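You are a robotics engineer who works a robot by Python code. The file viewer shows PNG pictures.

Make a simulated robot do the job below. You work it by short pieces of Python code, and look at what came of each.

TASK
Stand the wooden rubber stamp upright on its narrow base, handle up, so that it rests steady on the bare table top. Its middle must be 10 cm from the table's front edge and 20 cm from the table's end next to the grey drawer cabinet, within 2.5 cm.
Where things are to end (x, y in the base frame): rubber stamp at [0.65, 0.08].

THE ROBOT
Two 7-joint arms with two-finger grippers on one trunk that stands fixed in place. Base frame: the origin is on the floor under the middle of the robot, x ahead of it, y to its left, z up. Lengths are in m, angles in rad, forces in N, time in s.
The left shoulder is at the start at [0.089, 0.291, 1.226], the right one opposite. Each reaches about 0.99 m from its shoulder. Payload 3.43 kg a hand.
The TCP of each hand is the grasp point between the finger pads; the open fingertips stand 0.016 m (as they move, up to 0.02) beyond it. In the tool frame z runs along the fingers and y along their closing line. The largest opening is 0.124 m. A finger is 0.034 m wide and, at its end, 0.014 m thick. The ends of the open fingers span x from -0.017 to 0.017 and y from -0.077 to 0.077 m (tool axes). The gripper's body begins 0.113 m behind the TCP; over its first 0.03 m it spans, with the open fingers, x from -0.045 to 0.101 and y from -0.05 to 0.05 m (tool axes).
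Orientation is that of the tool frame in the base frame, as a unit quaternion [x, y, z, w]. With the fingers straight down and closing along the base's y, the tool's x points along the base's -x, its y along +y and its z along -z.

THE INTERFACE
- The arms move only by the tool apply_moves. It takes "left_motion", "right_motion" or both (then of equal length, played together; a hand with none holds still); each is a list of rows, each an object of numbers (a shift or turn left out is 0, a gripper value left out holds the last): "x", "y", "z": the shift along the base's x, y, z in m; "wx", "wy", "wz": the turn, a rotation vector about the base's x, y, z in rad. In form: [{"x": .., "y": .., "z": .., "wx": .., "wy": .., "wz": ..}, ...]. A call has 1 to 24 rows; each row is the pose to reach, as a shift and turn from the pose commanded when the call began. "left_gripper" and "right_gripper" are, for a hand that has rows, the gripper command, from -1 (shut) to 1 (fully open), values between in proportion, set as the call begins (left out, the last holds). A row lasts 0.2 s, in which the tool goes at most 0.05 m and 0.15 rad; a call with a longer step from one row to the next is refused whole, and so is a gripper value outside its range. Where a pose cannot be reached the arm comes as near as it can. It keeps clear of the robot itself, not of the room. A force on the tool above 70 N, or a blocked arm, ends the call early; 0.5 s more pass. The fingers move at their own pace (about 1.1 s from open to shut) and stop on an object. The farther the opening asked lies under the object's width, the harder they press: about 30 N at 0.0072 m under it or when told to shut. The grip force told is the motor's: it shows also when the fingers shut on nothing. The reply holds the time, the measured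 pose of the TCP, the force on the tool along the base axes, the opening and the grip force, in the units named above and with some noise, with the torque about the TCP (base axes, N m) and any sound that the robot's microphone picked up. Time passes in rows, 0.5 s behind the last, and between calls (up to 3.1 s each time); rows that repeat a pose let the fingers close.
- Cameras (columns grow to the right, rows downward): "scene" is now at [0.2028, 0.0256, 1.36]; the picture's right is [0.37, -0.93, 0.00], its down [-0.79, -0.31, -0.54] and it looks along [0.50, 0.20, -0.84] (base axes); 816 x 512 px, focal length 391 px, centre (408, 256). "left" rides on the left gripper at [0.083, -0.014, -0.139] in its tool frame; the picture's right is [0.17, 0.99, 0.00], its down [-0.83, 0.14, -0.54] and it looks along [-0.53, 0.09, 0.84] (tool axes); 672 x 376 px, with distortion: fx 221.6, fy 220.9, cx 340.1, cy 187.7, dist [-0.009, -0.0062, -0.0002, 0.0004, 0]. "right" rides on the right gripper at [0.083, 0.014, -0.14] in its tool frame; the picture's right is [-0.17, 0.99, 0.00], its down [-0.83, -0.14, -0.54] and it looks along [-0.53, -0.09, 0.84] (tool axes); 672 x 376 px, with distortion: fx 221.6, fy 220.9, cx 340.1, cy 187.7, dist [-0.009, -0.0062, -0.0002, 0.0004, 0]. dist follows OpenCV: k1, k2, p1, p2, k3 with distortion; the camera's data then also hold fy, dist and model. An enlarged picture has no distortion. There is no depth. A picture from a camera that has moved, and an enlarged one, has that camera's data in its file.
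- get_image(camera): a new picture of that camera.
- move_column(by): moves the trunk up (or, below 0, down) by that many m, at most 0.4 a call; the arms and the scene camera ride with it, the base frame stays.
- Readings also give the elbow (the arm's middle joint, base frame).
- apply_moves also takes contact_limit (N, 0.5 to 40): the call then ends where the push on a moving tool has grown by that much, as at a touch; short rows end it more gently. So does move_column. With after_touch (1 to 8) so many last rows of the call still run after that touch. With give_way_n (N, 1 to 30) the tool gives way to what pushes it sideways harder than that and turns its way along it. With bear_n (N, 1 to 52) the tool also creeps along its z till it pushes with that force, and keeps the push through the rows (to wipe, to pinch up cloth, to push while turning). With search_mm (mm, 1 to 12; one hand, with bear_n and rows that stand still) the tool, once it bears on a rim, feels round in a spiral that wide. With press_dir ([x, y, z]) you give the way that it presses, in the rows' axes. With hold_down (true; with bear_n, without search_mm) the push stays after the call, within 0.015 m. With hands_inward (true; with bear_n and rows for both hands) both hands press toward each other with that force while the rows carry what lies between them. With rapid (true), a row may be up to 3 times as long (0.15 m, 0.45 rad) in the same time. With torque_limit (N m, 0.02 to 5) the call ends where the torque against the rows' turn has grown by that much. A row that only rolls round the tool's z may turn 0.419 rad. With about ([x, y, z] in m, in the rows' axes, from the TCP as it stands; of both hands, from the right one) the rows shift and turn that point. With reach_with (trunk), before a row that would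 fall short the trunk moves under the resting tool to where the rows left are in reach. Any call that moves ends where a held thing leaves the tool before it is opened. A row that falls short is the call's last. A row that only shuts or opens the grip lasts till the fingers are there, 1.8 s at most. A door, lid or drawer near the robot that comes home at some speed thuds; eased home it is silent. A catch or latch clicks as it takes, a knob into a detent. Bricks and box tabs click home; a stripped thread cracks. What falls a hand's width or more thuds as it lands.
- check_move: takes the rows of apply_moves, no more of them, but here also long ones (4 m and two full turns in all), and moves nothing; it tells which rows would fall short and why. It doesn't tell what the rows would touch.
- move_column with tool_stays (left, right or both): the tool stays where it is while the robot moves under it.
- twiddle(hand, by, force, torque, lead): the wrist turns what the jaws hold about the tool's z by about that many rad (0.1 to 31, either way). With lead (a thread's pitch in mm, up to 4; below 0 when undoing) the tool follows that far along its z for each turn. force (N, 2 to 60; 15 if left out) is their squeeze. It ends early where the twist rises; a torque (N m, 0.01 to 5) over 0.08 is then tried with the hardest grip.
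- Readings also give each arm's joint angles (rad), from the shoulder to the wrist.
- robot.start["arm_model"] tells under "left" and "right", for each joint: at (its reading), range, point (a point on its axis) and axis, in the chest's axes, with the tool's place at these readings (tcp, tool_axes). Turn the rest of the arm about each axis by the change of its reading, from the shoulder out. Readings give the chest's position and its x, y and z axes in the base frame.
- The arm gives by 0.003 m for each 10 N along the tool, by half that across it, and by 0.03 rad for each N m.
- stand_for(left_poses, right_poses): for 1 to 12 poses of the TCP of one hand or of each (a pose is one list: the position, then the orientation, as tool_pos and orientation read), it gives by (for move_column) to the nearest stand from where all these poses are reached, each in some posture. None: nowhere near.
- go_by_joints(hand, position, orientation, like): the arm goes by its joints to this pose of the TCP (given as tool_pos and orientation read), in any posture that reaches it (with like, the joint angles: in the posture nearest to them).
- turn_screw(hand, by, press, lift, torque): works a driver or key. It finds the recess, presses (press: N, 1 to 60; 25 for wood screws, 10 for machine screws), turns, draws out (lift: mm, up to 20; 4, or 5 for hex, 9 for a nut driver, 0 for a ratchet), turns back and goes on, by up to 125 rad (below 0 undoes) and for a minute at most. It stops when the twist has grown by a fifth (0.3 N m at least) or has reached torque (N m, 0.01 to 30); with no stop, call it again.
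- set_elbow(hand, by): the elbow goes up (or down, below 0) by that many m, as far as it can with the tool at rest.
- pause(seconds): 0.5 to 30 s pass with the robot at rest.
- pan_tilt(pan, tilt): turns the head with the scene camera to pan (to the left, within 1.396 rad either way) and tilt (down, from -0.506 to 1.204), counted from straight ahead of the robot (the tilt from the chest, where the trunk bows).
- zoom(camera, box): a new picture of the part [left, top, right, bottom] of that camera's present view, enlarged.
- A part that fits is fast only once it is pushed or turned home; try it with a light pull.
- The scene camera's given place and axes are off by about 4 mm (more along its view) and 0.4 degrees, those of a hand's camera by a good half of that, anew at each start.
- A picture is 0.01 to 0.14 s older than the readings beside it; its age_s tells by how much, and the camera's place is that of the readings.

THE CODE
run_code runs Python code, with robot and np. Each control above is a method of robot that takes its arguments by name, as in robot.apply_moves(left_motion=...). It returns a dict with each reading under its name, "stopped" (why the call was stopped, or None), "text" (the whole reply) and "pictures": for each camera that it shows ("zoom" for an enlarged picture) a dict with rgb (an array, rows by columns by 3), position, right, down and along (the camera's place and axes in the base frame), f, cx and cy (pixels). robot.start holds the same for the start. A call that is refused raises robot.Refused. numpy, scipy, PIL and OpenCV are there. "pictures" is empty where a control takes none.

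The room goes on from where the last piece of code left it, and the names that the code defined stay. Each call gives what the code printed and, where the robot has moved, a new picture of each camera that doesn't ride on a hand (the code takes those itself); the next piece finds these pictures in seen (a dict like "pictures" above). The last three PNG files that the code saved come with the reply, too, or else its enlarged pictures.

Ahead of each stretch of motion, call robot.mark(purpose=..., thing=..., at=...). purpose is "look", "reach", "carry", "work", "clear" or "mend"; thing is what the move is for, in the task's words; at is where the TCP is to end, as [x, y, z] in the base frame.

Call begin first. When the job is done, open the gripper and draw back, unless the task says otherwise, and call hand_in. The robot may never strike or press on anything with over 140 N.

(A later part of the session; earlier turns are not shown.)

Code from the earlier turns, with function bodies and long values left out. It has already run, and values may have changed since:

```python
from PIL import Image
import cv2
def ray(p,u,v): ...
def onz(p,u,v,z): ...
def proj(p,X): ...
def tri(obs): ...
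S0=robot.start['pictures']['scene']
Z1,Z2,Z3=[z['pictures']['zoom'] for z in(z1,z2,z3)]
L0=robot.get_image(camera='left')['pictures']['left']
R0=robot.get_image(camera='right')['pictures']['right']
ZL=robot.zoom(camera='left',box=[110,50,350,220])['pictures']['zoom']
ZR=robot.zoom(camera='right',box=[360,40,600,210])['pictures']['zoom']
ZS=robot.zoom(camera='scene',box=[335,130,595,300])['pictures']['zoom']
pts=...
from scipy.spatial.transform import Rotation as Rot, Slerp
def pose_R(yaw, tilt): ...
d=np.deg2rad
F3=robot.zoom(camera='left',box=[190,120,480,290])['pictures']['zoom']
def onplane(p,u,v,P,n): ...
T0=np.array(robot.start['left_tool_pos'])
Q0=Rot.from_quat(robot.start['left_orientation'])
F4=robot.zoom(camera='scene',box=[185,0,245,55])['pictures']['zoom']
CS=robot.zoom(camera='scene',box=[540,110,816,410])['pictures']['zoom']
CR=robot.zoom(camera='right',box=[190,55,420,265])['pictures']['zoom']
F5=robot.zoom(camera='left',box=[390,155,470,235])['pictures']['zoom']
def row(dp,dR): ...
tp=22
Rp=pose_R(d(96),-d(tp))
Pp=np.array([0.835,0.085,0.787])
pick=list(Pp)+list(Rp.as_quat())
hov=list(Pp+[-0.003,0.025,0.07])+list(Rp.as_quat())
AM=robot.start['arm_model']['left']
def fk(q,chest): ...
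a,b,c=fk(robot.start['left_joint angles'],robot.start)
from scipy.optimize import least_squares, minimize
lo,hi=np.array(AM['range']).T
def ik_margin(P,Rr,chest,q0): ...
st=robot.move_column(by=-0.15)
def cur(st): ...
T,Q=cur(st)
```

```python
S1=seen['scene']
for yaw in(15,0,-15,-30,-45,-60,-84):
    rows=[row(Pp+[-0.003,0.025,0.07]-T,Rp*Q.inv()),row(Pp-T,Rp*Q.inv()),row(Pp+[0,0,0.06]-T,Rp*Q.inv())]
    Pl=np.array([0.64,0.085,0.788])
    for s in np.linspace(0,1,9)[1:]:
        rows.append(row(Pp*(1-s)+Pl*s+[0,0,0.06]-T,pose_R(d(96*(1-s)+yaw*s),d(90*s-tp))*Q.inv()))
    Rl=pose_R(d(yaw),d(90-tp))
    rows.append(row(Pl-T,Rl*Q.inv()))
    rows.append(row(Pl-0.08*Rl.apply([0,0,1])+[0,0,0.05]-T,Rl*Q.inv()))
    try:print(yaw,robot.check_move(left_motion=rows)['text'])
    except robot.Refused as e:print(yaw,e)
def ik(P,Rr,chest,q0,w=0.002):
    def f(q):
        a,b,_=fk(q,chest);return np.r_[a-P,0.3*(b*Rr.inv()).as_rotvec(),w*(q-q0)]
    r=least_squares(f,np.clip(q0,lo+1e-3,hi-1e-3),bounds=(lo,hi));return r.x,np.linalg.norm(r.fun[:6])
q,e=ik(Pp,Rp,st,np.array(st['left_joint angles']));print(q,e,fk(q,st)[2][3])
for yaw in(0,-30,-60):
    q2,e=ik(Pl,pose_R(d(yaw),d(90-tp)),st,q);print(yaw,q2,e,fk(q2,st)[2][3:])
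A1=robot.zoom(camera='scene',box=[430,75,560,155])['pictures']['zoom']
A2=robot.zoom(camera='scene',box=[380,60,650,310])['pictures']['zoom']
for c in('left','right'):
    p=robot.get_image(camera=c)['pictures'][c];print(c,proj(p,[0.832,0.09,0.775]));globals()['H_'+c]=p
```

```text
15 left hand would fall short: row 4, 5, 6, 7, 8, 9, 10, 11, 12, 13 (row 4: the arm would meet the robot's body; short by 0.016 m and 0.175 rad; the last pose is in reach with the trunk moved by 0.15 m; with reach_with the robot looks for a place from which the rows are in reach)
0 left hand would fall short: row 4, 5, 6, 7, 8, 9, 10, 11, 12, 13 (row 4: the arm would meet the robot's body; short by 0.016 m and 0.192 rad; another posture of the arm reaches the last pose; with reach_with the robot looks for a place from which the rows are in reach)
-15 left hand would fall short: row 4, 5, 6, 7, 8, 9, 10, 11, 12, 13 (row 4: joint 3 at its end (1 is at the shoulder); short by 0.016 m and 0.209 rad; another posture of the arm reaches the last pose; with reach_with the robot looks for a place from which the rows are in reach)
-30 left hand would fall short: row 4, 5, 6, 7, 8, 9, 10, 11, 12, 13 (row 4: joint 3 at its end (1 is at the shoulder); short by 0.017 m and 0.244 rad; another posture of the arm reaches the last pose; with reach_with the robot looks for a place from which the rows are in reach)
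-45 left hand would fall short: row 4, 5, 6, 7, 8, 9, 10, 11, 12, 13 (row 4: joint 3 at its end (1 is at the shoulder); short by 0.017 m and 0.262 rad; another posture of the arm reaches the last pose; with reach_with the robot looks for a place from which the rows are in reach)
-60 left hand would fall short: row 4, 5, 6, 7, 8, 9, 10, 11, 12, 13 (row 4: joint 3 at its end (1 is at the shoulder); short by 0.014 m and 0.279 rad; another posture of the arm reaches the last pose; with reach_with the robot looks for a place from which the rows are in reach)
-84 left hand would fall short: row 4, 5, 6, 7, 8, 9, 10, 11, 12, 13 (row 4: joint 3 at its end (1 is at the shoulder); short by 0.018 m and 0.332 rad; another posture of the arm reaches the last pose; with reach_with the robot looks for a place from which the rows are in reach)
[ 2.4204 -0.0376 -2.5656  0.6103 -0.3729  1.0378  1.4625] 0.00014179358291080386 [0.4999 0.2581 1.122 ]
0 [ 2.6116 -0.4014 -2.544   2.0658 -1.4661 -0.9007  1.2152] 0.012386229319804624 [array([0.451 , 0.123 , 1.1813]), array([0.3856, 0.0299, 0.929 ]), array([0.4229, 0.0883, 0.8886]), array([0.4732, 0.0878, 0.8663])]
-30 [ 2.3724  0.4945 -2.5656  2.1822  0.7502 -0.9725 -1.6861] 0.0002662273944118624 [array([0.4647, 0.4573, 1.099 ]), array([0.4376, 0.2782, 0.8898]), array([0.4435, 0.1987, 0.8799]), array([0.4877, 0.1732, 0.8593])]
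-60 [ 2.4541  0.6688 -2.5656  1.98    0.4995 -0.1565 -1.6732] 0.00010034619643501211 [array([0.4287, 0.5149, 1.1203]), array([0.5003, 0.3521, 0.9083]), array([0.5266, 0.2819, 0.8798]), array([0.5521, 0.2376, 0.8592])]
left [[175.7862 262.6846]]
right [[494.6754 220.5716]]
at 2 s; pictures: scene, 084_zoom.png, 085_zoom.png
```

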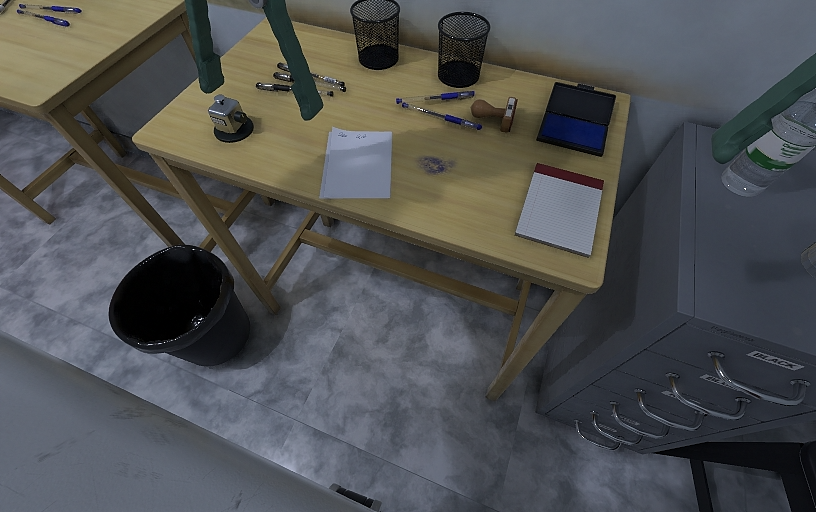

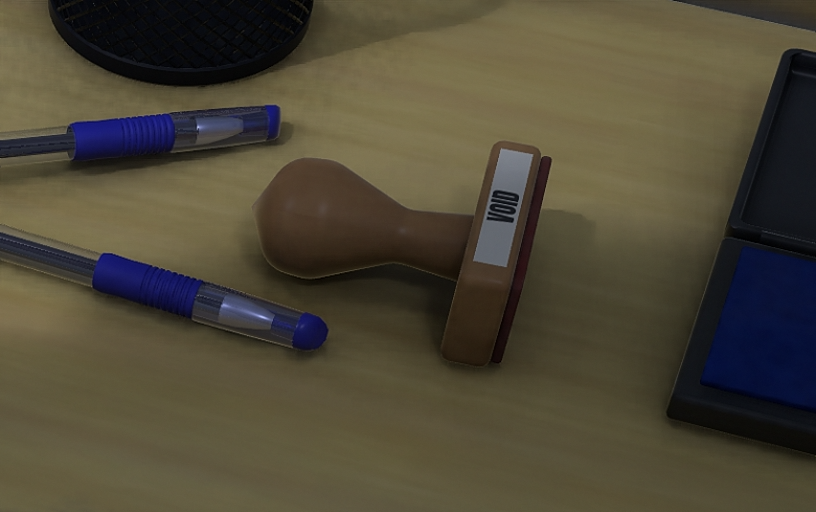

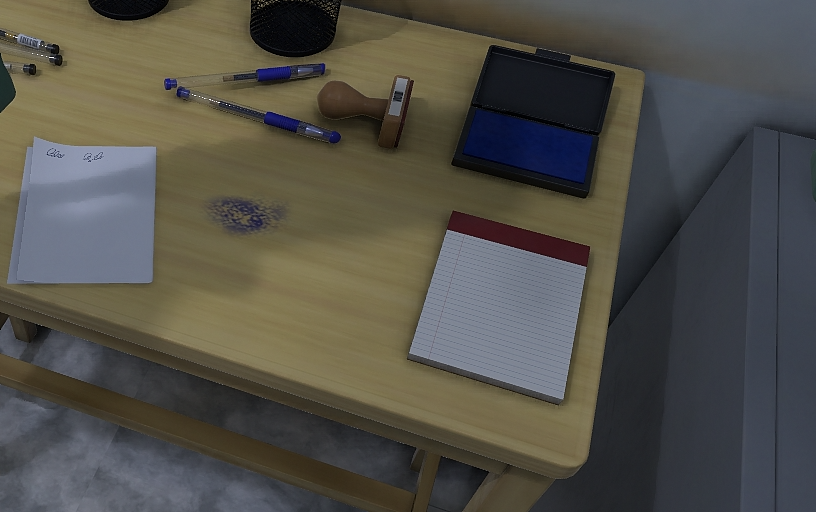

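```python
def swing_twist(Ra,Rb,s,st_=None):
    za,zb=Ra.apply([0,0,1]),Rb.apply([0,0,1]);ax=np.cross(za,zb);n=np.linalg.norm(ax)
    sw=ax/n*np.arctan2(n,za@zb) if n>1e-9 else np.zeros(3)
    tw=((Rot.from_rotvec(sw)*Ra).inv()*Rb).as_rotvec()[2]
    return Rot.from_rotvec(sw*s)*Ra*Rot.from_rotvec([0,0,tw*(s if st_ is None else st_)])
for yaw in(-20,-30,-40,-50,-60):
    rows=[row(Pp+[-0.003,0.025,0.07]-T,Rp*Q.inv()),row(Pp-T,Rp*Q.inv()),row(Pp+[0,0,0.05]-T,Rp*Q.inv())]
    Pl=np.array([0.64,0.088,0.788]);Rl=pose_R(d(yaw),d(90-tp))
    for s in np.linspace(0,1,13)[1:]:
        rows.append(row(Pp*(1-s)+Pl*s+[0,0,0.05]-T,swing_twist(Rp,Rl,s)*Q.inv()))
    rows.append(row(Pl-T,Rl*Q.inv()))
    rows.append(row(Pl-0.08*Rl.apply([0,0,1])+[0,0,0.05]-T,Rl*Q.inv()))
    try:print(yaw,(Rl*Rp.inv()).magnitude(),robot.check_move(left_motion=rows)['text'])
    except robot.Refused as e:print(yaw,e)
BL=robot.zoom(camera='left',box=[120,230,232,293])['pictures']['zoom']
BR=robot.zoom(camera='right',box=[440,190,552,253])['pictures']['zoom']
```

```text
-20 2.3734257898203857 left hand would fall short: row 13, 14, 15, 16, 17 (row 13: joint 5, 7 at its end (1 is at the shoulder); short by 0.008 m and 2.496 rad; the last pose is in reach with the trunk moved by 0.05 m; with reach_with the robot looks for a place from which the rows are in reach)
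-30 2.4879805700567394 left hand would fall short: row 12, 13, 14, 15, 16, 17 (row 12: joint 5, 7 at its end (1 is at the shoulder); short by 0.008 m and 2.391 rad; another posture of the arm reaches the last pose; with reach_with the robot looks for a place from which the rows are in reach)
-40 2.6054194698389073 left hand would fall short: row 12, 13, 14, 15, 16, 17 (row 12: joint 5, 7 at its end (1 is at the shoulder); short by 0.008 m and 2.234 rad; another posture of the arm reaches the last pose; with reach_with the robot looks for a place from which the rows are in reach)
-50 2.725113120528848 left hand would fall short: row 11, 12, 13, 14, 15, 16, 17 (row 11: joint 5, 7 at its end (1 is at the shoulder); short by 0.008 m and 2.112 rad; another posture of the arm reaches the last pose; with reach_with the robot looks for a place from which the rows are in reach)
-60 2.846491502664023 left hand would fall short: row 11, 12, 13, 14, 15, 16, 17 (row 11: joint 5, 7 at its end (1 is at the shoulder); short by 0.005 m and 1.955 rad; another posture of the arm reaches the last pose; with reach_with the robot looks for a place from which the rows are in reach)
at 2 s; pictures: scene, 094_zoom.png, 095_zoom.png
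```

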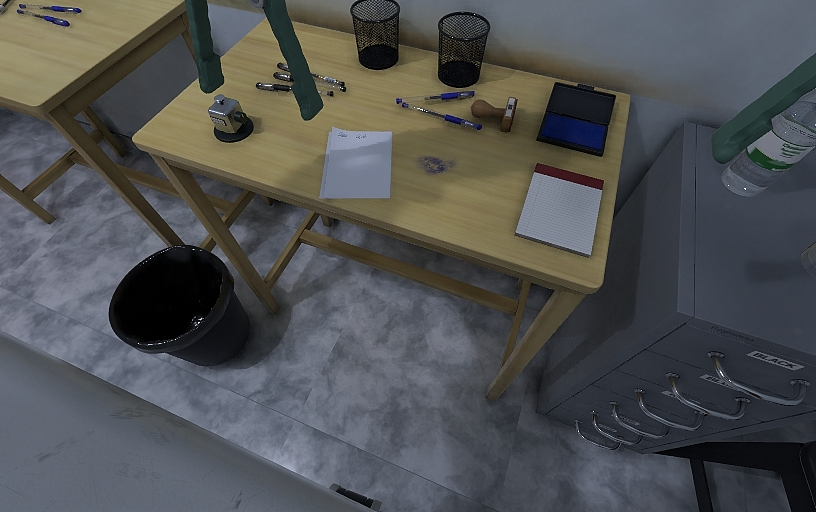

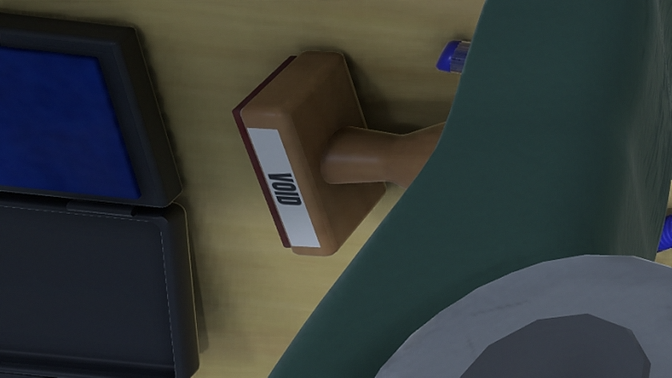

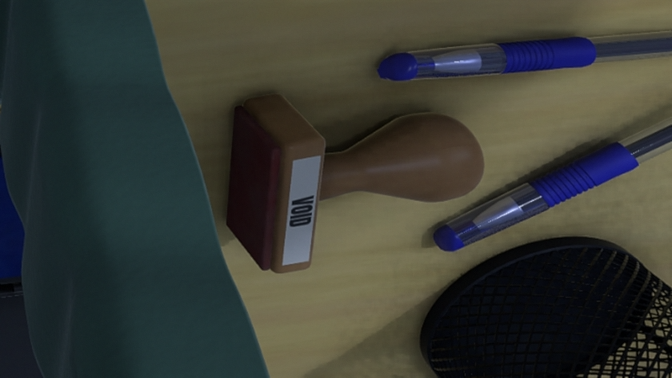

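```python
for p in(S0,S1,Z1,Z2,Z3,ZS,A1,A2,F4,CS):p['cam']=0
for p in(L0,ZL,BL,F5,F3):p['cam']=1
for p in(R0,ZR,BR,CR):p['cam']=2
obs={k:list(v) for k,v in pts.items() if k!='knob'}
obs['paper front right'].append((A2,153,282.5));obs['paper back right'].append((A2,156.5,147));obs['paper front left'].append((A2,8,283))
obs['pad front left'].append((A2,409,354));obs['pad front right'].append((A2,562,399));obs['pad back right'].append((A2,590,246));obs['pen end'].append((A2,169,84))
obs['lab near handle']=[(Z1,441,288),(A1,473,261),(BL,277,129),(BR,321,155.5)]
obs['lab near rubber']=[(Z1,470,293),(A1,506,267),(BL,246.5,128),(BR,293.5,160)]
obs['lab far handle']=[(Z1,466,184),(A1,501,149),(BL,320,247),(BR,309,261)]
obs['lab far rubber']=[(Z1,493,188),(A1,533,153),(BL,291,246),(BR,282,265.5)]
obs['knob']=[(Z1,309,239),(A1,315,218),(BR,440,157.5)]
obs['p1']=[(F4,310,162),(F5,303,178)];obs['p2']=[(F4,436,62),(F5,241,307)]
def corr(p,E):
    e=E[p['cam']];M=np.stack([p['right'],p['down'],p['along']],1);M2=M@Rot.from_rotvec(e[3:]).as_matrix()
    o={k:v for k,v in p.items()};o['position']=p['position']+M@e[:3];o['right'],o['down'],o['along']=M2.T;return o
def bundle(obs):
    keys=list(obs);X0=np.array([tri(obs[k])[0] for k in keys])
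    sig=np.array([[.004,.004,.006]+[d(.4)]*3,[.0022,.0022,.003]+[d(.22)]*3,[.0022,.0022,.003]+[d(.22)]*3])
    def f(v):
        E=v[:18].reshape(3,6);X=v[18:].reshape(-1,3);r=[(E/sig).ravel()];C={}
        for k,x in zip(keys,X):
            for p,u,w in obs[k]:
                if id(p) not in C:C[id(p)]=corr(p,E)
                s=np.hypot(1.0,0.0007*p['f']/max(0.3,np.linalg.norm(x-p['position'])))
                r.append((proj(C[id(p)],x)[0]-[u,w])/s)
        return np.concatenate(r)
    r=least_squares(f,np.r_[np.zeros(18),X0.ravel()],x_scale=0.001)
    cov=np.linalg.inv(r.jac.T@r.jac);sd=np.sqrt(np.diag(cov))[18:].reshape(-1,3)
    E=r.x[:18].reshape(3,6);X=dict(zip(keys,r.x[18:].reshape(-1,3)))
    print('rms',np.sqrt(np.mean(r.fun**2)));print(E)
    for k,s in zip(keys,sd):print(k,X[k],s)
    return E,X
E,X=bundle(obs)
qa=q
for yaw in(-40,-50,-60,-70,-80):
    Rl=pose_R(d(yaw),d(90-tp))
    qa,_=ik(Pp+[-0.01,0,0.05],Rp,st,q);qb,e=ik(Pl+[0,0,0.05],Rl,st,np.array([2.3,0.7,-2.3,1.9,0,0,-1.2]));print(yaw,qb,e)
    rows=[row(Pp+[-0.003,0.025,0.07]-T,Rp*Q.inv()),row(Pp-T,Rp*Q.inv()),row(Pp+[-0.01,0,0.05]-T,Rp*Q.inv())];path=[]
    for s in np.linspace(0,1,19)[1:]:
        a,b,_=fk(qa*(1-s)+qb*s,st);rows.append(row(a-T,b*Q.inv()));path.append(a)
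    rows.append(row(Pl-T,Rl*Q.inv()))
    rows.append(row(Pl-0.08*Rl.apply([0,0,1])+[0,0,0.05]-T,Rl*Q.inv()))
    print(np.array(path)[2::4])
    try:print(robot.check_move(left_motion=rows)['text'])
    except robot.Refused as e:print(yaw,e)
```

```text
rms 0.41670052465995316
[[-0.0019  0.001  -0.0054 -0.0061 -0.0057  0.0012]
 [ 0.0006  0.0028 -0.0026 -0.0009  0.0013 -0.0023]
 [-0.0014 -0.0022  0.0035  0.0017 -0.0023 -0.0008]]
paper front right [0.5953 0.1992 0.7502] [0.0025 0.0019 0.0031]
paper back right [0.7339 0.2545 0.7516] [0.0031 0.0021 0.0032]
paper front left [0.5559 0.3009 0.7493] [0.0024 0.0021 0.0033]
pad front left [0.5957 0.0045 0.757 ] [0.0024 0.0019 0.0031]
pad front right [ 0.5962 -0.0998  0.7576] [0.0025 0.002  0.0031]
pad back right [ 0.7431 -0.1001  0.7589] [0.0031 0.002  0.0032]
pen end [0.8002 0.2688 0.7641] [0.0034 0.0022 0.0032]
lab near handle [0.8096 0.0776 0.7796] [0.0027 0.0018 0.0024]
lab near rubber [0.8104 0.0686 0.7796] [0.0027 0.0018 0.0024]
lab far handle [0.8588 0.082  0.7796] [0.0029 0.0019 0.0025]
lab far rubber [0.8599 0.0731 0.7796] [0.0029 0.0019 0.0025]
knob [0.8248 0.1248 0.7706] [0.0029 0.002  0.0027]
p1 [0.5332 0.3993 1.1414] [0.0025 0.0025 0.0029]
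p2 [0.557  0.3984 1.142 ] [0.0028 0.0025 0.0029]
-40 [ 2.3403  0.7884 -2.2213  2.2262  0.2556 -0.6918 -1.6348] 3.3075117159792255e-05
[[0.8117 0.0935 0.773 ]
 [0.7741 0.0808 0.7291]
 [0.7269 0.0626 0.7377]
 [0.6783 0.0643 0.7879]]
left hand would fall short: row 14 (row 14: the arm would meet the robot's body; short by 0.008 m and 3.368 rad; another posture of the arm reaches the last pose; with reach_with the robot looks for a place from which the rows are in reach)
-50 [ 2.3794  0.8336 -2.2416  2.1538  0.2134 -0.4091 -1.6594] 2.1370659806788033e-05
[[0.8088 0.1009 0.7792]
 [0.7696 0.0978 0.7371]
 [0.7223 0.0828 0.7414]
 [0.6751 0.0769 0.7869]]
left hand would fall short: row 14 (row 14: the arm would meet the robot's body; short by 0.007 m and 3.176 rad; another posture of the arm reaches the last pose; with reach_with the robot looks for a place from which the rows are in reach)
-60 [ 2.4116  0.8449 -2.2613  2.0575  0.1881 -0.134  -1.685 ] 1.3751696024536623e-05
[[0.8065 0.1049 0.786 ]
 [0.7665 0.1083 0.7474]
 [0.7195 0.0966 0.7489]
 [0.6731 0.0861 0.7889]]
left hand would fall short: row 13 (row 13: the arm would meet the robot's body; short by 0.007 m and 3.351 rad; another posture of the arm reaches the last pose; with reach_with the robot looks for a place from which the rows are in reach)
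-70 [ 2.4336  0.8243 -2.2805  1.9416  0.1805  0.1305 -1.7095] 1.0310530379813659e-05
[[0.8046 0.1059 0.7928]
 [0.7643 0.1128 0.7585]
 [0.7179 0.1039 0.7584]
 [0.6722 0.0917 0.7929]]
left hand would fall short: row 13 (row 13: the arm would meet the robot's body; short by 0.006 m and 3.246 rad; another posture of the arm reaches the last pose; with reach_with the robot looks for a place from which the rows are in reach)
-80 [ 2.4441  0.7762 -2.3007  1.8094  0.1921  0.3838 -1.7297] 1.2550711187548468e-05
[[0.8029 0.1042 0.7992]
 [0.7626 0.112  0.7697]
 [0.717  0.1056 0.7688]
 [0.6718 0.094  0.7981]]
left hand would fall short: row 13 (row 13: the arm would meet the robot's body; short by 0.006 m and 3.176 rad; another posture of the arm reaches the last pose; with reach_with the robot looks for a place from which the rows are in reach)
at 2 s; pictures: scene
```

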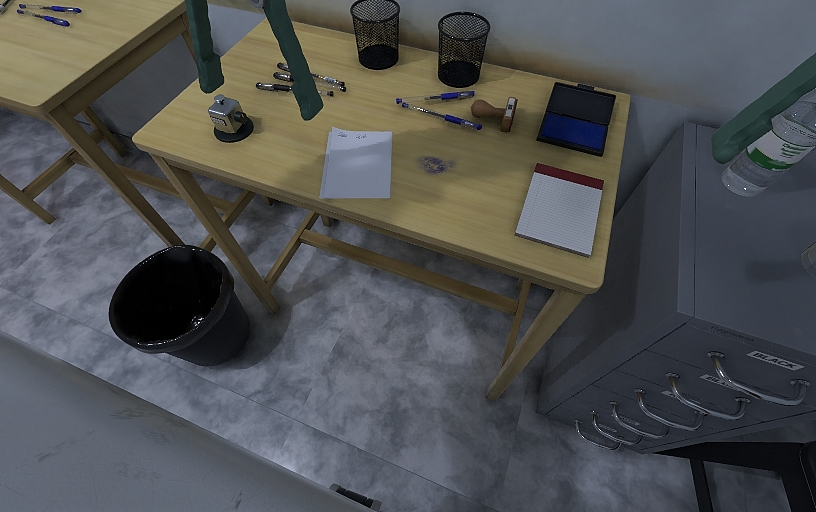

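```python
def mkrows(poses,T,Q):
    rows=[];prev=np.zeros(3)
    for P,Rr in poses:
        w=(Rr*Q.inv()).as_rotvec();n=np.linalg.norm(w)
        if n>1e-6:
            w2=w/n*(n-2*np.pi)
            if np.linalg.norm(w2-prev)<np.linalg.norm(w-prev):w=w2
        prev=w;dp=np.array(P)-T
        rows.append(dict(zip(['x','y','z','wx','wy','wz'],map(float,np.r_[dp,w]))))
    return rows
Pp=np.array([0.833,0.092,0.778]);Rp=pose_R(d(95.2),-d(tp))
for yaw in(-20,-30,-40,-50,-60,-70):
    ps=[(Pp+[-0.002,0.02,0.06],Rp),(Pp,Rp),(Pp+[0,0,0.05],Rp)]
    Pl=np.array([0.64,0.09,0.778]);Rl=pose_R(d(yaw),d(90-tp))
    for s in np.linspace(0,1,17)[1:]:
        ps.append((Pp*(1-s)+Pl*s+[0,0,0.05],swing_twist(Rp,Rl,s)))
    ps+=[(Pl,Rl),(Pl-0.08*Rl.apply([0,0,1])+[0,0,0.05],Rl)]
    try:print(yaw,robot.check_move(left_motion=mkrows(ps,T,Q))['text'])
    except robot.Refused as e:print(yaw,e)
zt=0.751
c=corr(A2,E)
print('edges',[onz(c,u,v,zt)[:2] for u,v in[(0,292),(520,461),(597,400),(641,85)]])
print('pen tip',tri([(corr(A1,E),328,333),(corr(BL,E),437,60),(corr(BR,E),379,69)]))
print('cup',onz(c,293,31,zt),onz(c,334,40,zt),onz(c,285,56,zt))
```

```text
-20 left hand would fall short: row 21 (row 21: joint 5, 7 at its end (1 is at the shoulder); short by 0.034 m and 0.0 rad; another posture of the arm reaches the last pose; with reach_with the robot looks for a place from which the rows are in reach)
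-30 every row is in reach
-40 every row is in reach
-50 every row is in reach
-60 every row is in reach
-70 every row is in reach
edges [array([0.5449, 0.3016]), array([ 0.5426, -0.0825]), array([ 0.609 , -0.1235]), array([ 0.9689, -0.1213])]
pen tip (array([0.7987, 0.1106, 0.7535]), [0.000583626365635064, 0.000677224263152006, 0.0012502298555147646])
cup [0.9333 0.1959 0.751 ] [0.9337 0.1553 0.751 ] [0.8935 0.1911 0.751 ]
at 2 s; pictures: scene
```

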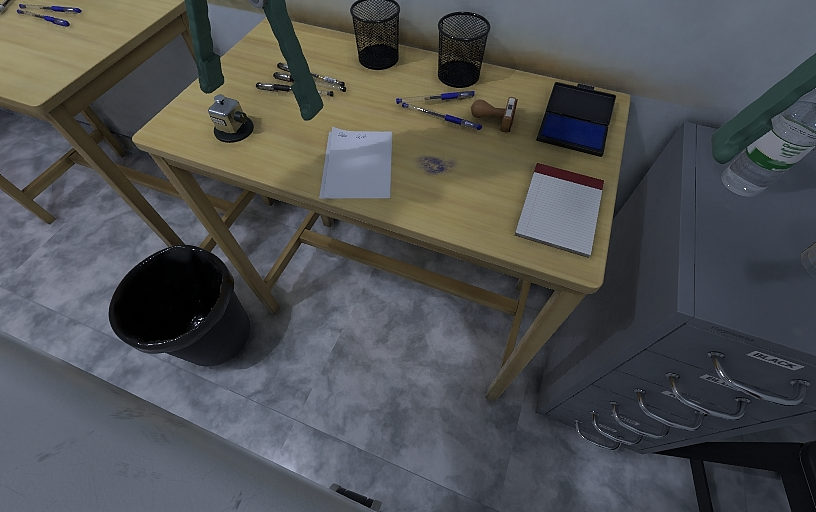

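```python
def ease(n):
    s=np.linspace(0,1,n+1)[1:];return 0.5*s+0.5*(1-np.cos(np.pi*s))/2
Ph=Pp-0.055*Rp.apply([0,0,1])
sl=Slerp([0,1],Rot.concatenate([Q,Rp]))
ps=[]
for s in ease(14):
    P=T*(1-s)+Ph*s;P[2]=T[2]+(Ph[2]-T[2])*s**1.5;ps.append((P,sl(s)))
rows=mkrows(ps,T,Q);ck=robot.check_move(left_motion=rows)['text'];print(ck)
if 'every row' in ck:
    robot.mark(purpose='reach',thing='wooden rubber stamp',at=list(map(float,Pp)))
    st=robot.apply_moves(left_motion=rows,left_gripper=0.3);print(st['text']);print(Ph,Rp.as_quat())
    H1=robot.get_image(camera='left')['pictures']['left'];Image.fromarray(H1['rgb']).save('H1.png')
    u,v=proj(H1,[0.832,0.09,0.768])[0];print(u,v)
    HZ=robot.zoom(camera='left',box=[int(u-96),int(v-54),int(u+96),int(v+54)])['pictures']['zoom'];Image.fromarray(HZ['rgb']).save('HZ.png')
    SZ=robot.zoom(camera='scene',box=[400,0,620,150])['pictures']['zoom'];Image.fromarray(SZ['rgb']).save('SZ.png')
```

```text
every row is in reach
time_s: 5.6
left_tool_pos: [0.8334, 0.1122, 0.828]
left_orientation: [0.663, 0.724, -0.13, 0.139]
left_force: [0.0, -0.6, -0.7]
left_wrist_torque: [-0.01, -0.01, 0.05]
left_gripper_width: 0.0799
left_finger_force: 0.1
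left_joint angles: [2.429, -0.04, -2.426, 0.473, -0.78, 1.105, 1.079]
left_elbow: [0.4982, 0.2544, 1.1261]
right_tool_pos: [0.5666, -0.1921, 0.9919]
right_orientation: [0.0, 1.0, 0.001, -0.019]
right_force: [0.0, 0.2, 0.5]
right_wrist_torque: [-0.02, 0.03, 0.01]
right_gripper_width: 0.124
right_finger_force: 0.1
right_joint angles: [2.957, 0.419, -1.908, 1.735, -1.461, 0.661, 2.806]
right_elbow: [0.3983, -0.4197, 1.3098]
left joints allow a turn about the tool's z of: [4.363, -0.349]
trunk travel left (down, up): [-0.231, 0.36]
chest position: [0.1019, 0.0005, 1.093]
chest axes: [[0.7784, 0.0001, -0.6278], [0.0, 1.0, 0.0], [0.6278, 0.0, 0.7784]]
head pan, tilt: [0.375, 1.005]
[0.8311 0.1125 0.829 ] [ 0.6619  0.7249 -0.1287  0.1409]
336.7199423521279 146.90753727255247
at 6 s; pictures: scene, H1.png, HZ.png, SZ.png
```

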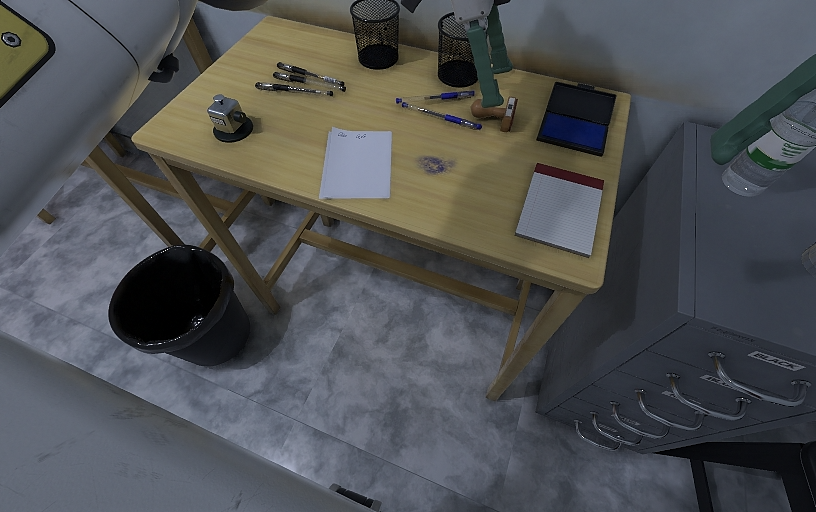

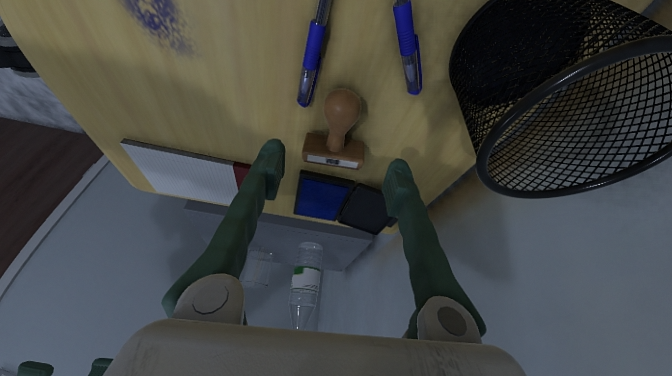

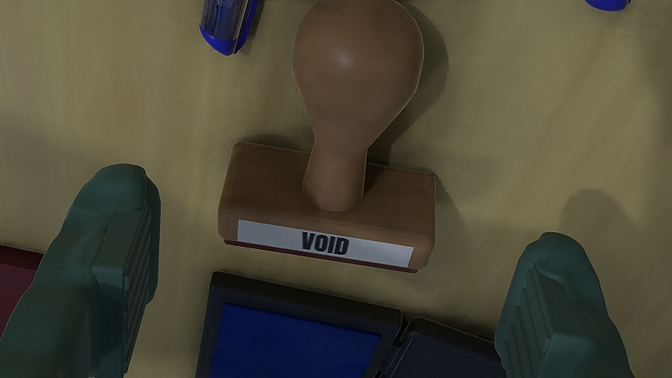

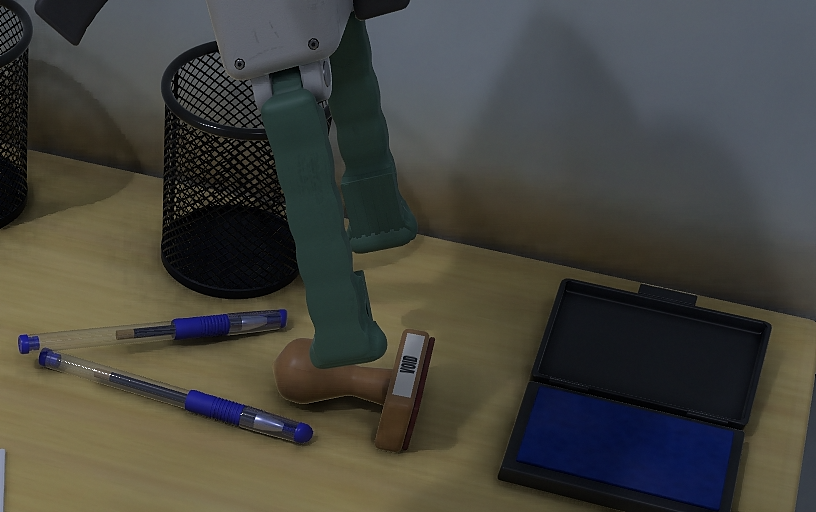

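```python
H1['cam']=HZ['cam']=1;SZ['cam']=0
obs['lab near handle']+=[(HZ,238.5,219.5),(SZ,392.5,393)]
obs['lab near rubber']+=[(HZ,237.5,241),(SZ,410.5,397.5)]
obs['lab far handle']+=[(HZ,413.5,247),(SZ,407,333.5)]
obs['lab far rubber']+=[(HZ,407,267.5),(SZ,424.5,336)]
obs['knob']+=[(H1,343,106)]
obs['pad front left']+=[(H1,121,143)]
E,X=bundle(obs)
a1,bl,br,hz,h1=[corr(p,E) for p in(A1,BL,BR,HZ,H1)]
lab=np.array([X[k] for k in['lab near handle','lab near rubber','lab far handle','lab far rubber']]);LC=lab.mean(0)
ex=lab[2]+lab[3]-lab[0]-lab[1];print('len',np.linalg.norm(ex)/2);ex/=np.linalg.norm(ex);print(LC,ex,np.rad2deg(np.arctan2(ex[1],ex[0])))
ex[2]=0;ea=np.cross([0,0,1],ex)
loc=lambda P:np.array([(P-LC)@ex,(P-LC)@ea,P[2]-LC[2]])
print('knob',loc(X['knob']))
for k,o in {'rubber near top':[(bl,232,111),(br,270,147)],'rubber far top':[(a1,552,158),(bl,284,247),(br,262,268)],'rubber near bottom':[(a1,501,363),(bl,291,56),(br,234,107)]}.items():
    P,e=tri(o);print(k,loc(P),np.round(e,4))
for uv in[(236,142),(432,173),(220,210),(434,240),(335,211),(303,185),(364,195)]:print(uv,loc(onplane(hz,*uv,LC+ea*0.007,ea)))
rim=[(477,165),(490,188),(540,197),(620,183),(500,125),(560,78),(640,42)]
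for z in(0.84,0.85,0.86):
    P=np.array([onz(h1,u,v,z)[:2] for u,v in rim]);r=least_squares(lambda c:np.linalg.norm(P-c[:2],axis=1)-c[2],[0.93,0.19,0.045]);print(z,r.x,np.abs(r.fun).max())
def overlay(p,name):
    im=np.clip(p['rgb']*1.7,0,255).astype(np.uint8).copy()
    C=np.array([LC+ex*sx*0.03+ea*sa*0.007+[0,0,-sz*0.028] for sx in(-1,1) for sa in(-1,1) for sz in(0,1)]);uv=proj(p,C)
    for i in range(8):
        for b in(1,2,4):
            if i<i^b:cv2.line(im,tuple(map(int,uv[i].round())),tuple(map(int,uv[i^b].round())),(0,255,0),1)
    return im
ims=[overlay(p,'') for p in(a1,bl,br,hz)];ims[0]=ims[0][70:448,100:772]
Image.fromarray(np.vstack([np.hstack(ims[:2]),np.hstack(ims[2:])])).save('ov.png')
```

```text
rms 0.573299055496106
[[-0.0025  0.0008 -0.0044 -0.0056 -0.0072  0.0006]
 [ 0.0024  0.0028 -0.0018 -0.0015  0.0015 -0.0021]
 [ 0.0003 -0.0024  0.0042  0.0017 -0.0018 -0.0011]]
paper front right [0.5957 0.2012 0.7494] [0.0012 0.0011 0.0025]
paper back right [0.7342 0.2566 0.7509] [0.0017 0.0014 0.0027]
paper front left [0.5562 0.303  0.7485] [0.0012 0.0013 0.0026]
pad front left [0.5962 0.0063 0.7561] [0.001  0.001  0.0021]
pad front right [ 0.5967 -0.0978  0.7569] [0.0012 0.0012 0.0025]
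pad back right [ 0.7434 -0.098   0.7583] [0.0016 0.0013 0.0025]
pen end [0.8006 0.271  0.7635] [0.0019 0.0015 0.0027]
lab near handle [0.8095 0.0796 0.7794] [0.001  0.001  0.0019]
lab near rubber [0.8103 0.0706 0.7793] [0.001  0.001  0.0019]
lab far handle [0.8589 0.084  0.7793] [0.0011 0.0011 0.002 ]
lab far rubber [0.8598 0.0751 0.7794] [0.0011 0.0011 0.002 ]
knob [0.8295 0.1292 0.7659] [0.0012 0.0011 0.0021]
p1 [0.5334 0.4011 1.1409] [0.0015 0.0017 0.0026]
p2 [0.5572 0.4001 1.1415] [0.0018 0.0017 0.0026]
len 0.049648214331104494
[0.8346 0.0773 0.7794] [ 0.9959  0.0904 -0.0011] 5.188196399930689
knob [-0.0004  0.0521 -0.0134]
rubber near top [-0.0282 -0.0103 -0.004 ] [0.0004 0.0004]
rubber far top [ 0.0285 -0.0097 -0.0031] [0.0003 0.0002 0.0005]
rubber near bottom [-0.0279 -0.0095 -0.0286] [0.0001 0.0003 0.0002]
(236, 142) [-0.0301  0.007  -0.028 ]
(432, 173) [ 0.0293  0.007  -0.0287]
(220, 210) [-0.0302  0.007   0.0001]
(434, 240) [ 0.0301  0.007  -0.0013]
(335, 211) [ 0.0013  0.007  -0.0064]
(303, 185) [-0.0087  0.007  -0.0147]
(364, 195) [ 0.0092  0.007  -0.0147]
0.84 [0.9443 0.1984 0.0506] 0.0018391760713804065
0.85 [0.9292 0.2031 0.0449] 0.0016299886265168859
0.86 [0.9141 0.2078 0.0391] 0.001420801159616944
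at 6 s; pictures: ov.png
```

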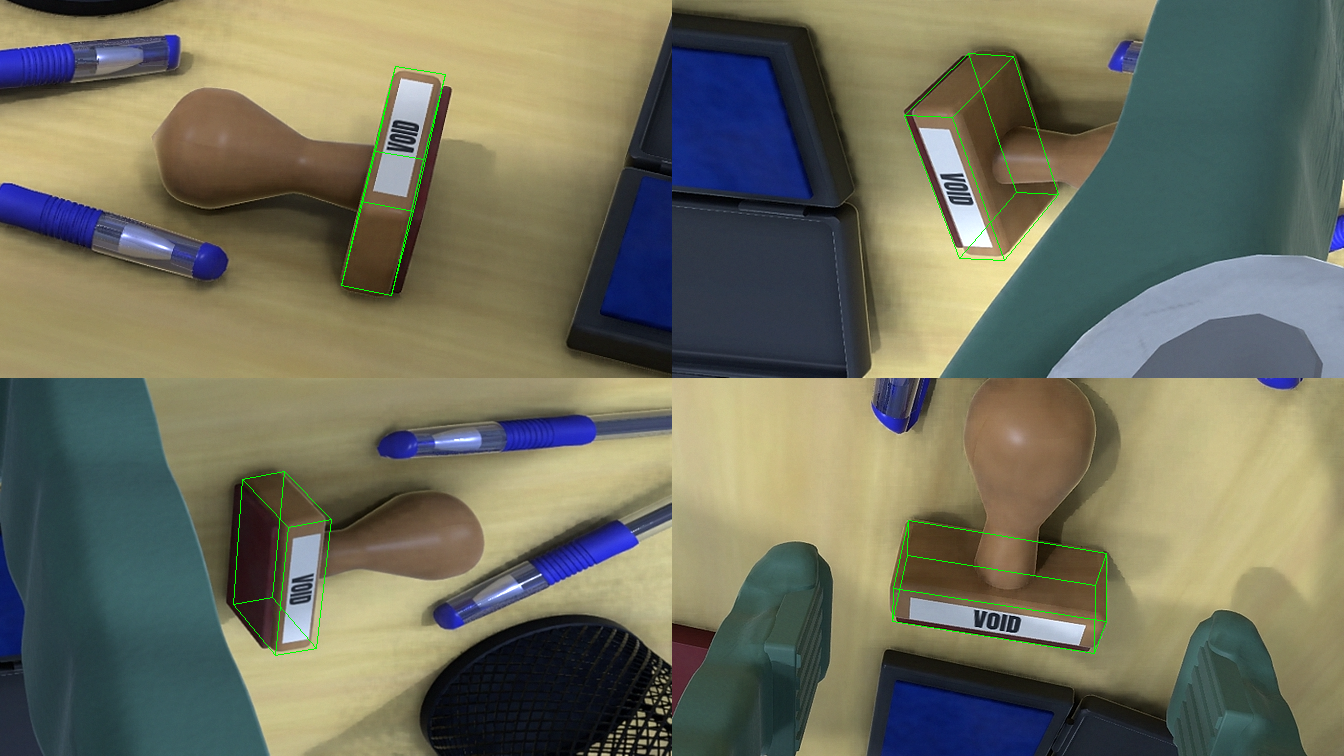

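```python
T,Q=cur(st)
Pp=LC+ea*0.0125;Pp[2]=0.776
ps=[(T*(1-s)+Pp*s,Slerp([0,1],Rot.concatenate([Q,Rp]))(s)) for s in ease(8)]
rows=mkrows(ps,T,Q);ck=robot.check_move(left_motion=rows)['text'];print(ck,Pp)
def look(tag,P,box=None):
    H=robot.get_image(camera='left')['pictures']['left'];H['cam']=1
    u,v=proj(H,P)[0]
    Z=robot.zoom(camera='left',box=[int(u-112),max(0,int(v-63)),int(u+112),int(v+63)])['pictures']['zoom'];Z['cam']=1
    S=robot.get_image(camera='scene')['pictures']['scene'];u,v=proj(S,P)[0]
    S=robot.zoom(camera='scene',box=box or [int(u-80),max(0,int(v-50)),int(u+80),int(v+50)])['pictures']['zoom'];S['cam']=0
    for n,p in(('H',H),('Z',Z),('S',S)):Image.fromarray(np.clip(p['rgb']*1.5,0,255).astype(np.uint8)).save(f'{tag}{n}.png')
    return H,Z,S
if 'every row' in ck:
    robot.mark(purpose='reach',thing='wooden rubber stamp',at=list(map(float,Pp)))
    st=robot.apply_moves(left_motion=rows,contact_limit=5);print(st['text'])
    G=look('g',[0.833,0.095,0.768])
```

```text
every row is in reach [0.8335 0.0898 0.776 ]
time_s: 8.3
left_tool_pos: [0.8308, 0.0888, 0.7755]
left_orientation: [0.662, 0.725, -0.127, 0.142]
left_force: [0.0, 0.2, 0.9]
left_wrist_torque: [0.04, 0.02, 0.03]
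left_gripper_width: 0.0799
left_finger_force: 0.0
left_joint angles: [2.344, -0.072, -2.391, 0.447, -0.75, 1.018, 1.093]
left_elbow: [0.4997, 0.2418, 1.0917]
right_tool_pos: [0.5665, -0.1922, 0.9919]
right_orientation: [0.0, 1.0, 0.001, -0.019]
right_force: [0.0, 0.1, 0.3]
right_wrist_torque: [-0.04, 0.01, -0.01]
right_gripper_width: 0.124
right_finger_force: 0.1
right_joint angles: [2.957, 0.419, -1.908, 1.735, -1.461, 0.661, 2.806]
right_elbow: [0.3983, -0.4197, 1.3098]
left joints allow a turn about the tool's z of: [4.363, -0.349]
trunk travel left (down, up): [-0.231, 0.36]
chest position: [0.1018, 0.0005, 1.093]
chest axes: [[0.7785, 0.0001, -0.6276], [0.0, 1.0, 0.0001], [0.6276, 0.0, 0.7785]]
head pan, tilt: [0.375, 1.005]
at 8 s; pictures: scene, gH.png, gZ.png, gS.png
```

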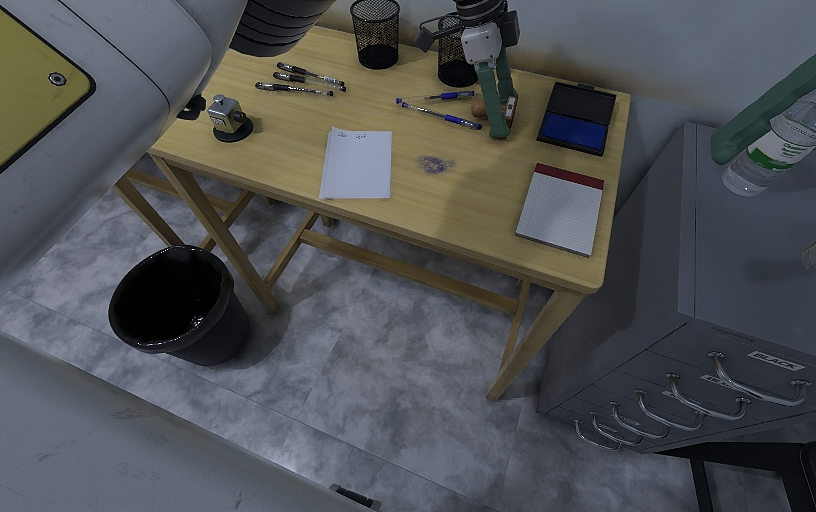

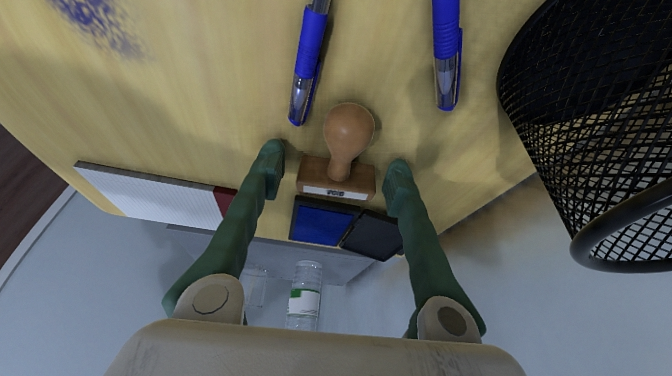

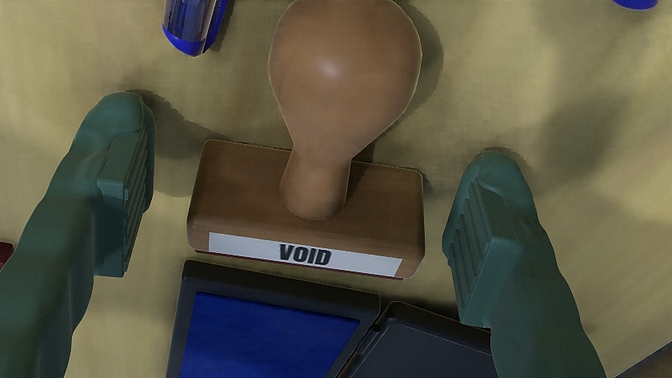

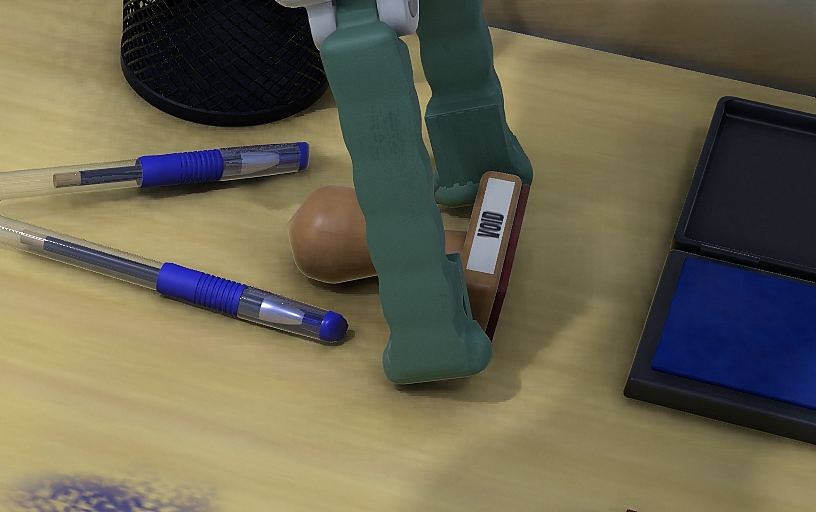

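```python
T,Q=cur(st)
for k,a,b in[('lab near handle',(209.5,232.5),(467,270)),('lab near rubber',(209,251.5),(493,274.5)),('lab far handle',(402.5,259.5),(489.5,178)),('lab far rubber',(394,277),(516,182))]:
    obs[k]+=[(G[1],*a),(G[2],*b)]
obs['knob']+=[(G[0],349,128)];obs['pad front left']+=[(G[0],74,165)]
E,X=bundle(obs)
lab=np.array([X[k] for k in['lab near handle','lab near rubber','lab far handle','lab far rubber']]);LC=lab.mean(0)
print('tcp in stamp frame',loc(T))
tgt=LC+ea*0.0125;tgt[2]=T[2];dp=np.clip(tgt-T,-0.003,0.003);print(dp)
robot.mark(purpose='reach',thing='wooden rubber stamp',at=list(map(float,T+dp)))
st=robot.apply_moves(left_motion=mkrows([(T+dp,Q)]*5,T,Q),left_gripper=-0.22);print(st['text'])
C=look('c',[0.833,0.095,0.768])
```

```text
rms 0.6928780539730236
[[-0.0026  0.002  -0.0049 -0.0053 -0.0071 -0.0013]
 [ 0.0044  0.0021 -0.0008 -0.001  -0.0024 -0.0036]
 [ 0.     -0.0024  0.0041  0.0019 -0.0018 -0.0019]]
paper front right [0.5952 0.2011 0.7487] [0.0012 0.0011 0.0024]
paper back right [0.7336 0.2566 0.7503] [0.0016 0.0013 0.0026]
paper front left [0.5555 0.303  0.7476] [0.0012 0.0013 0.0025]
pad front left [0.5959 0.006  0.7553] [0.0009 0.0008 0.0019]
pad front right [ 0.5961 -0.0982  0.7571] [0.0012 0.0011 0.0024]
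pad back right [ 0.7427 -0.0981  0.7587] [0.0016 0.0012 0.0024]
pen end [0.7999 0.271  0.7631] [0.0019 0.0014 0.0026]
lab near handle [0.8095 0.0797 0.7788] [0.001  0.001  0.0018]
lab near rubber [0.8104 0.0708 0.7787] [0.001  0.001  0.0018]
lab far handle [0.8588 0.0842 0.7788] [0.0011 0.0011 0.0019]
lab far rubber [0.8598 0.0753 0.7788] [0.0011 0.0011 0.0019]
knob [0.8297 0.1295 0.7651] [0.0011 0.001  0.0019]
p1 [0.5328 0.4023 1.1398] [0.0014 0.0015 0.0024]
p2 [0.5566 0.4013 1.1406] [0.0016 0.0016 0.0024]
tcp in stamp frame [-0.0028  0.0116 -0.0033]
[0.0027 0.0011 0.    ]
time_s: 9.4
left_tool_pos: [0.8345, 0.0907, 0.7748]
left_orientation: [0.662, 0.725, -0.127, 0.142]
left_force: [0.0, 0.2, 0.4]
left_mean force: [0.22, 0.37, 0.39]
left_wrist_torque: [-0.01, 0.01, 0.04]
left_gripper_width: 0.0619
left_finger_force: 29.9
left_joint angles: [2.335, -0.082, -2.421, 0.415, -0.726, 1.049, 1.108]
left_elbow: [0.4998, 0.2394, 1.0912]
right_tool_pos: [0.5664, -0.1922, 0.9919]
right_orientation: [0.0, 1.0, 0.001, -0.019]
right_force: [-0.6, 0.3, -0.2]
right_mean force: [0.12, 0.1, 0.1]
right_wrist_torque: [0.01, 0.05, -0.02]
right_gripper_width: 0.124
right_finger_force: 0.1
right_joint angles: [2.957, 0.419, -1.908, 1.735, -1.461, 0.661, 2.806]
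right_elbow: [0.3983, -0.4197, 1.3098]
left joints allow a turn about the tool's z of: [4.363, -1.92]
trunk travel left (down, up): [-0.231, 0.36]
chest position: [0.1017, 0.0005, 1.093]
chest axes: [[0.7786, 0.0, -0.6276], [0.0, 1.0, 0.0], [0.6276, 0.0, 0.7786]]
head pan, tilt: [0.375, 1.005]
at 9 s; pictures: scene, cH.png, cZ.png, cS.png
```

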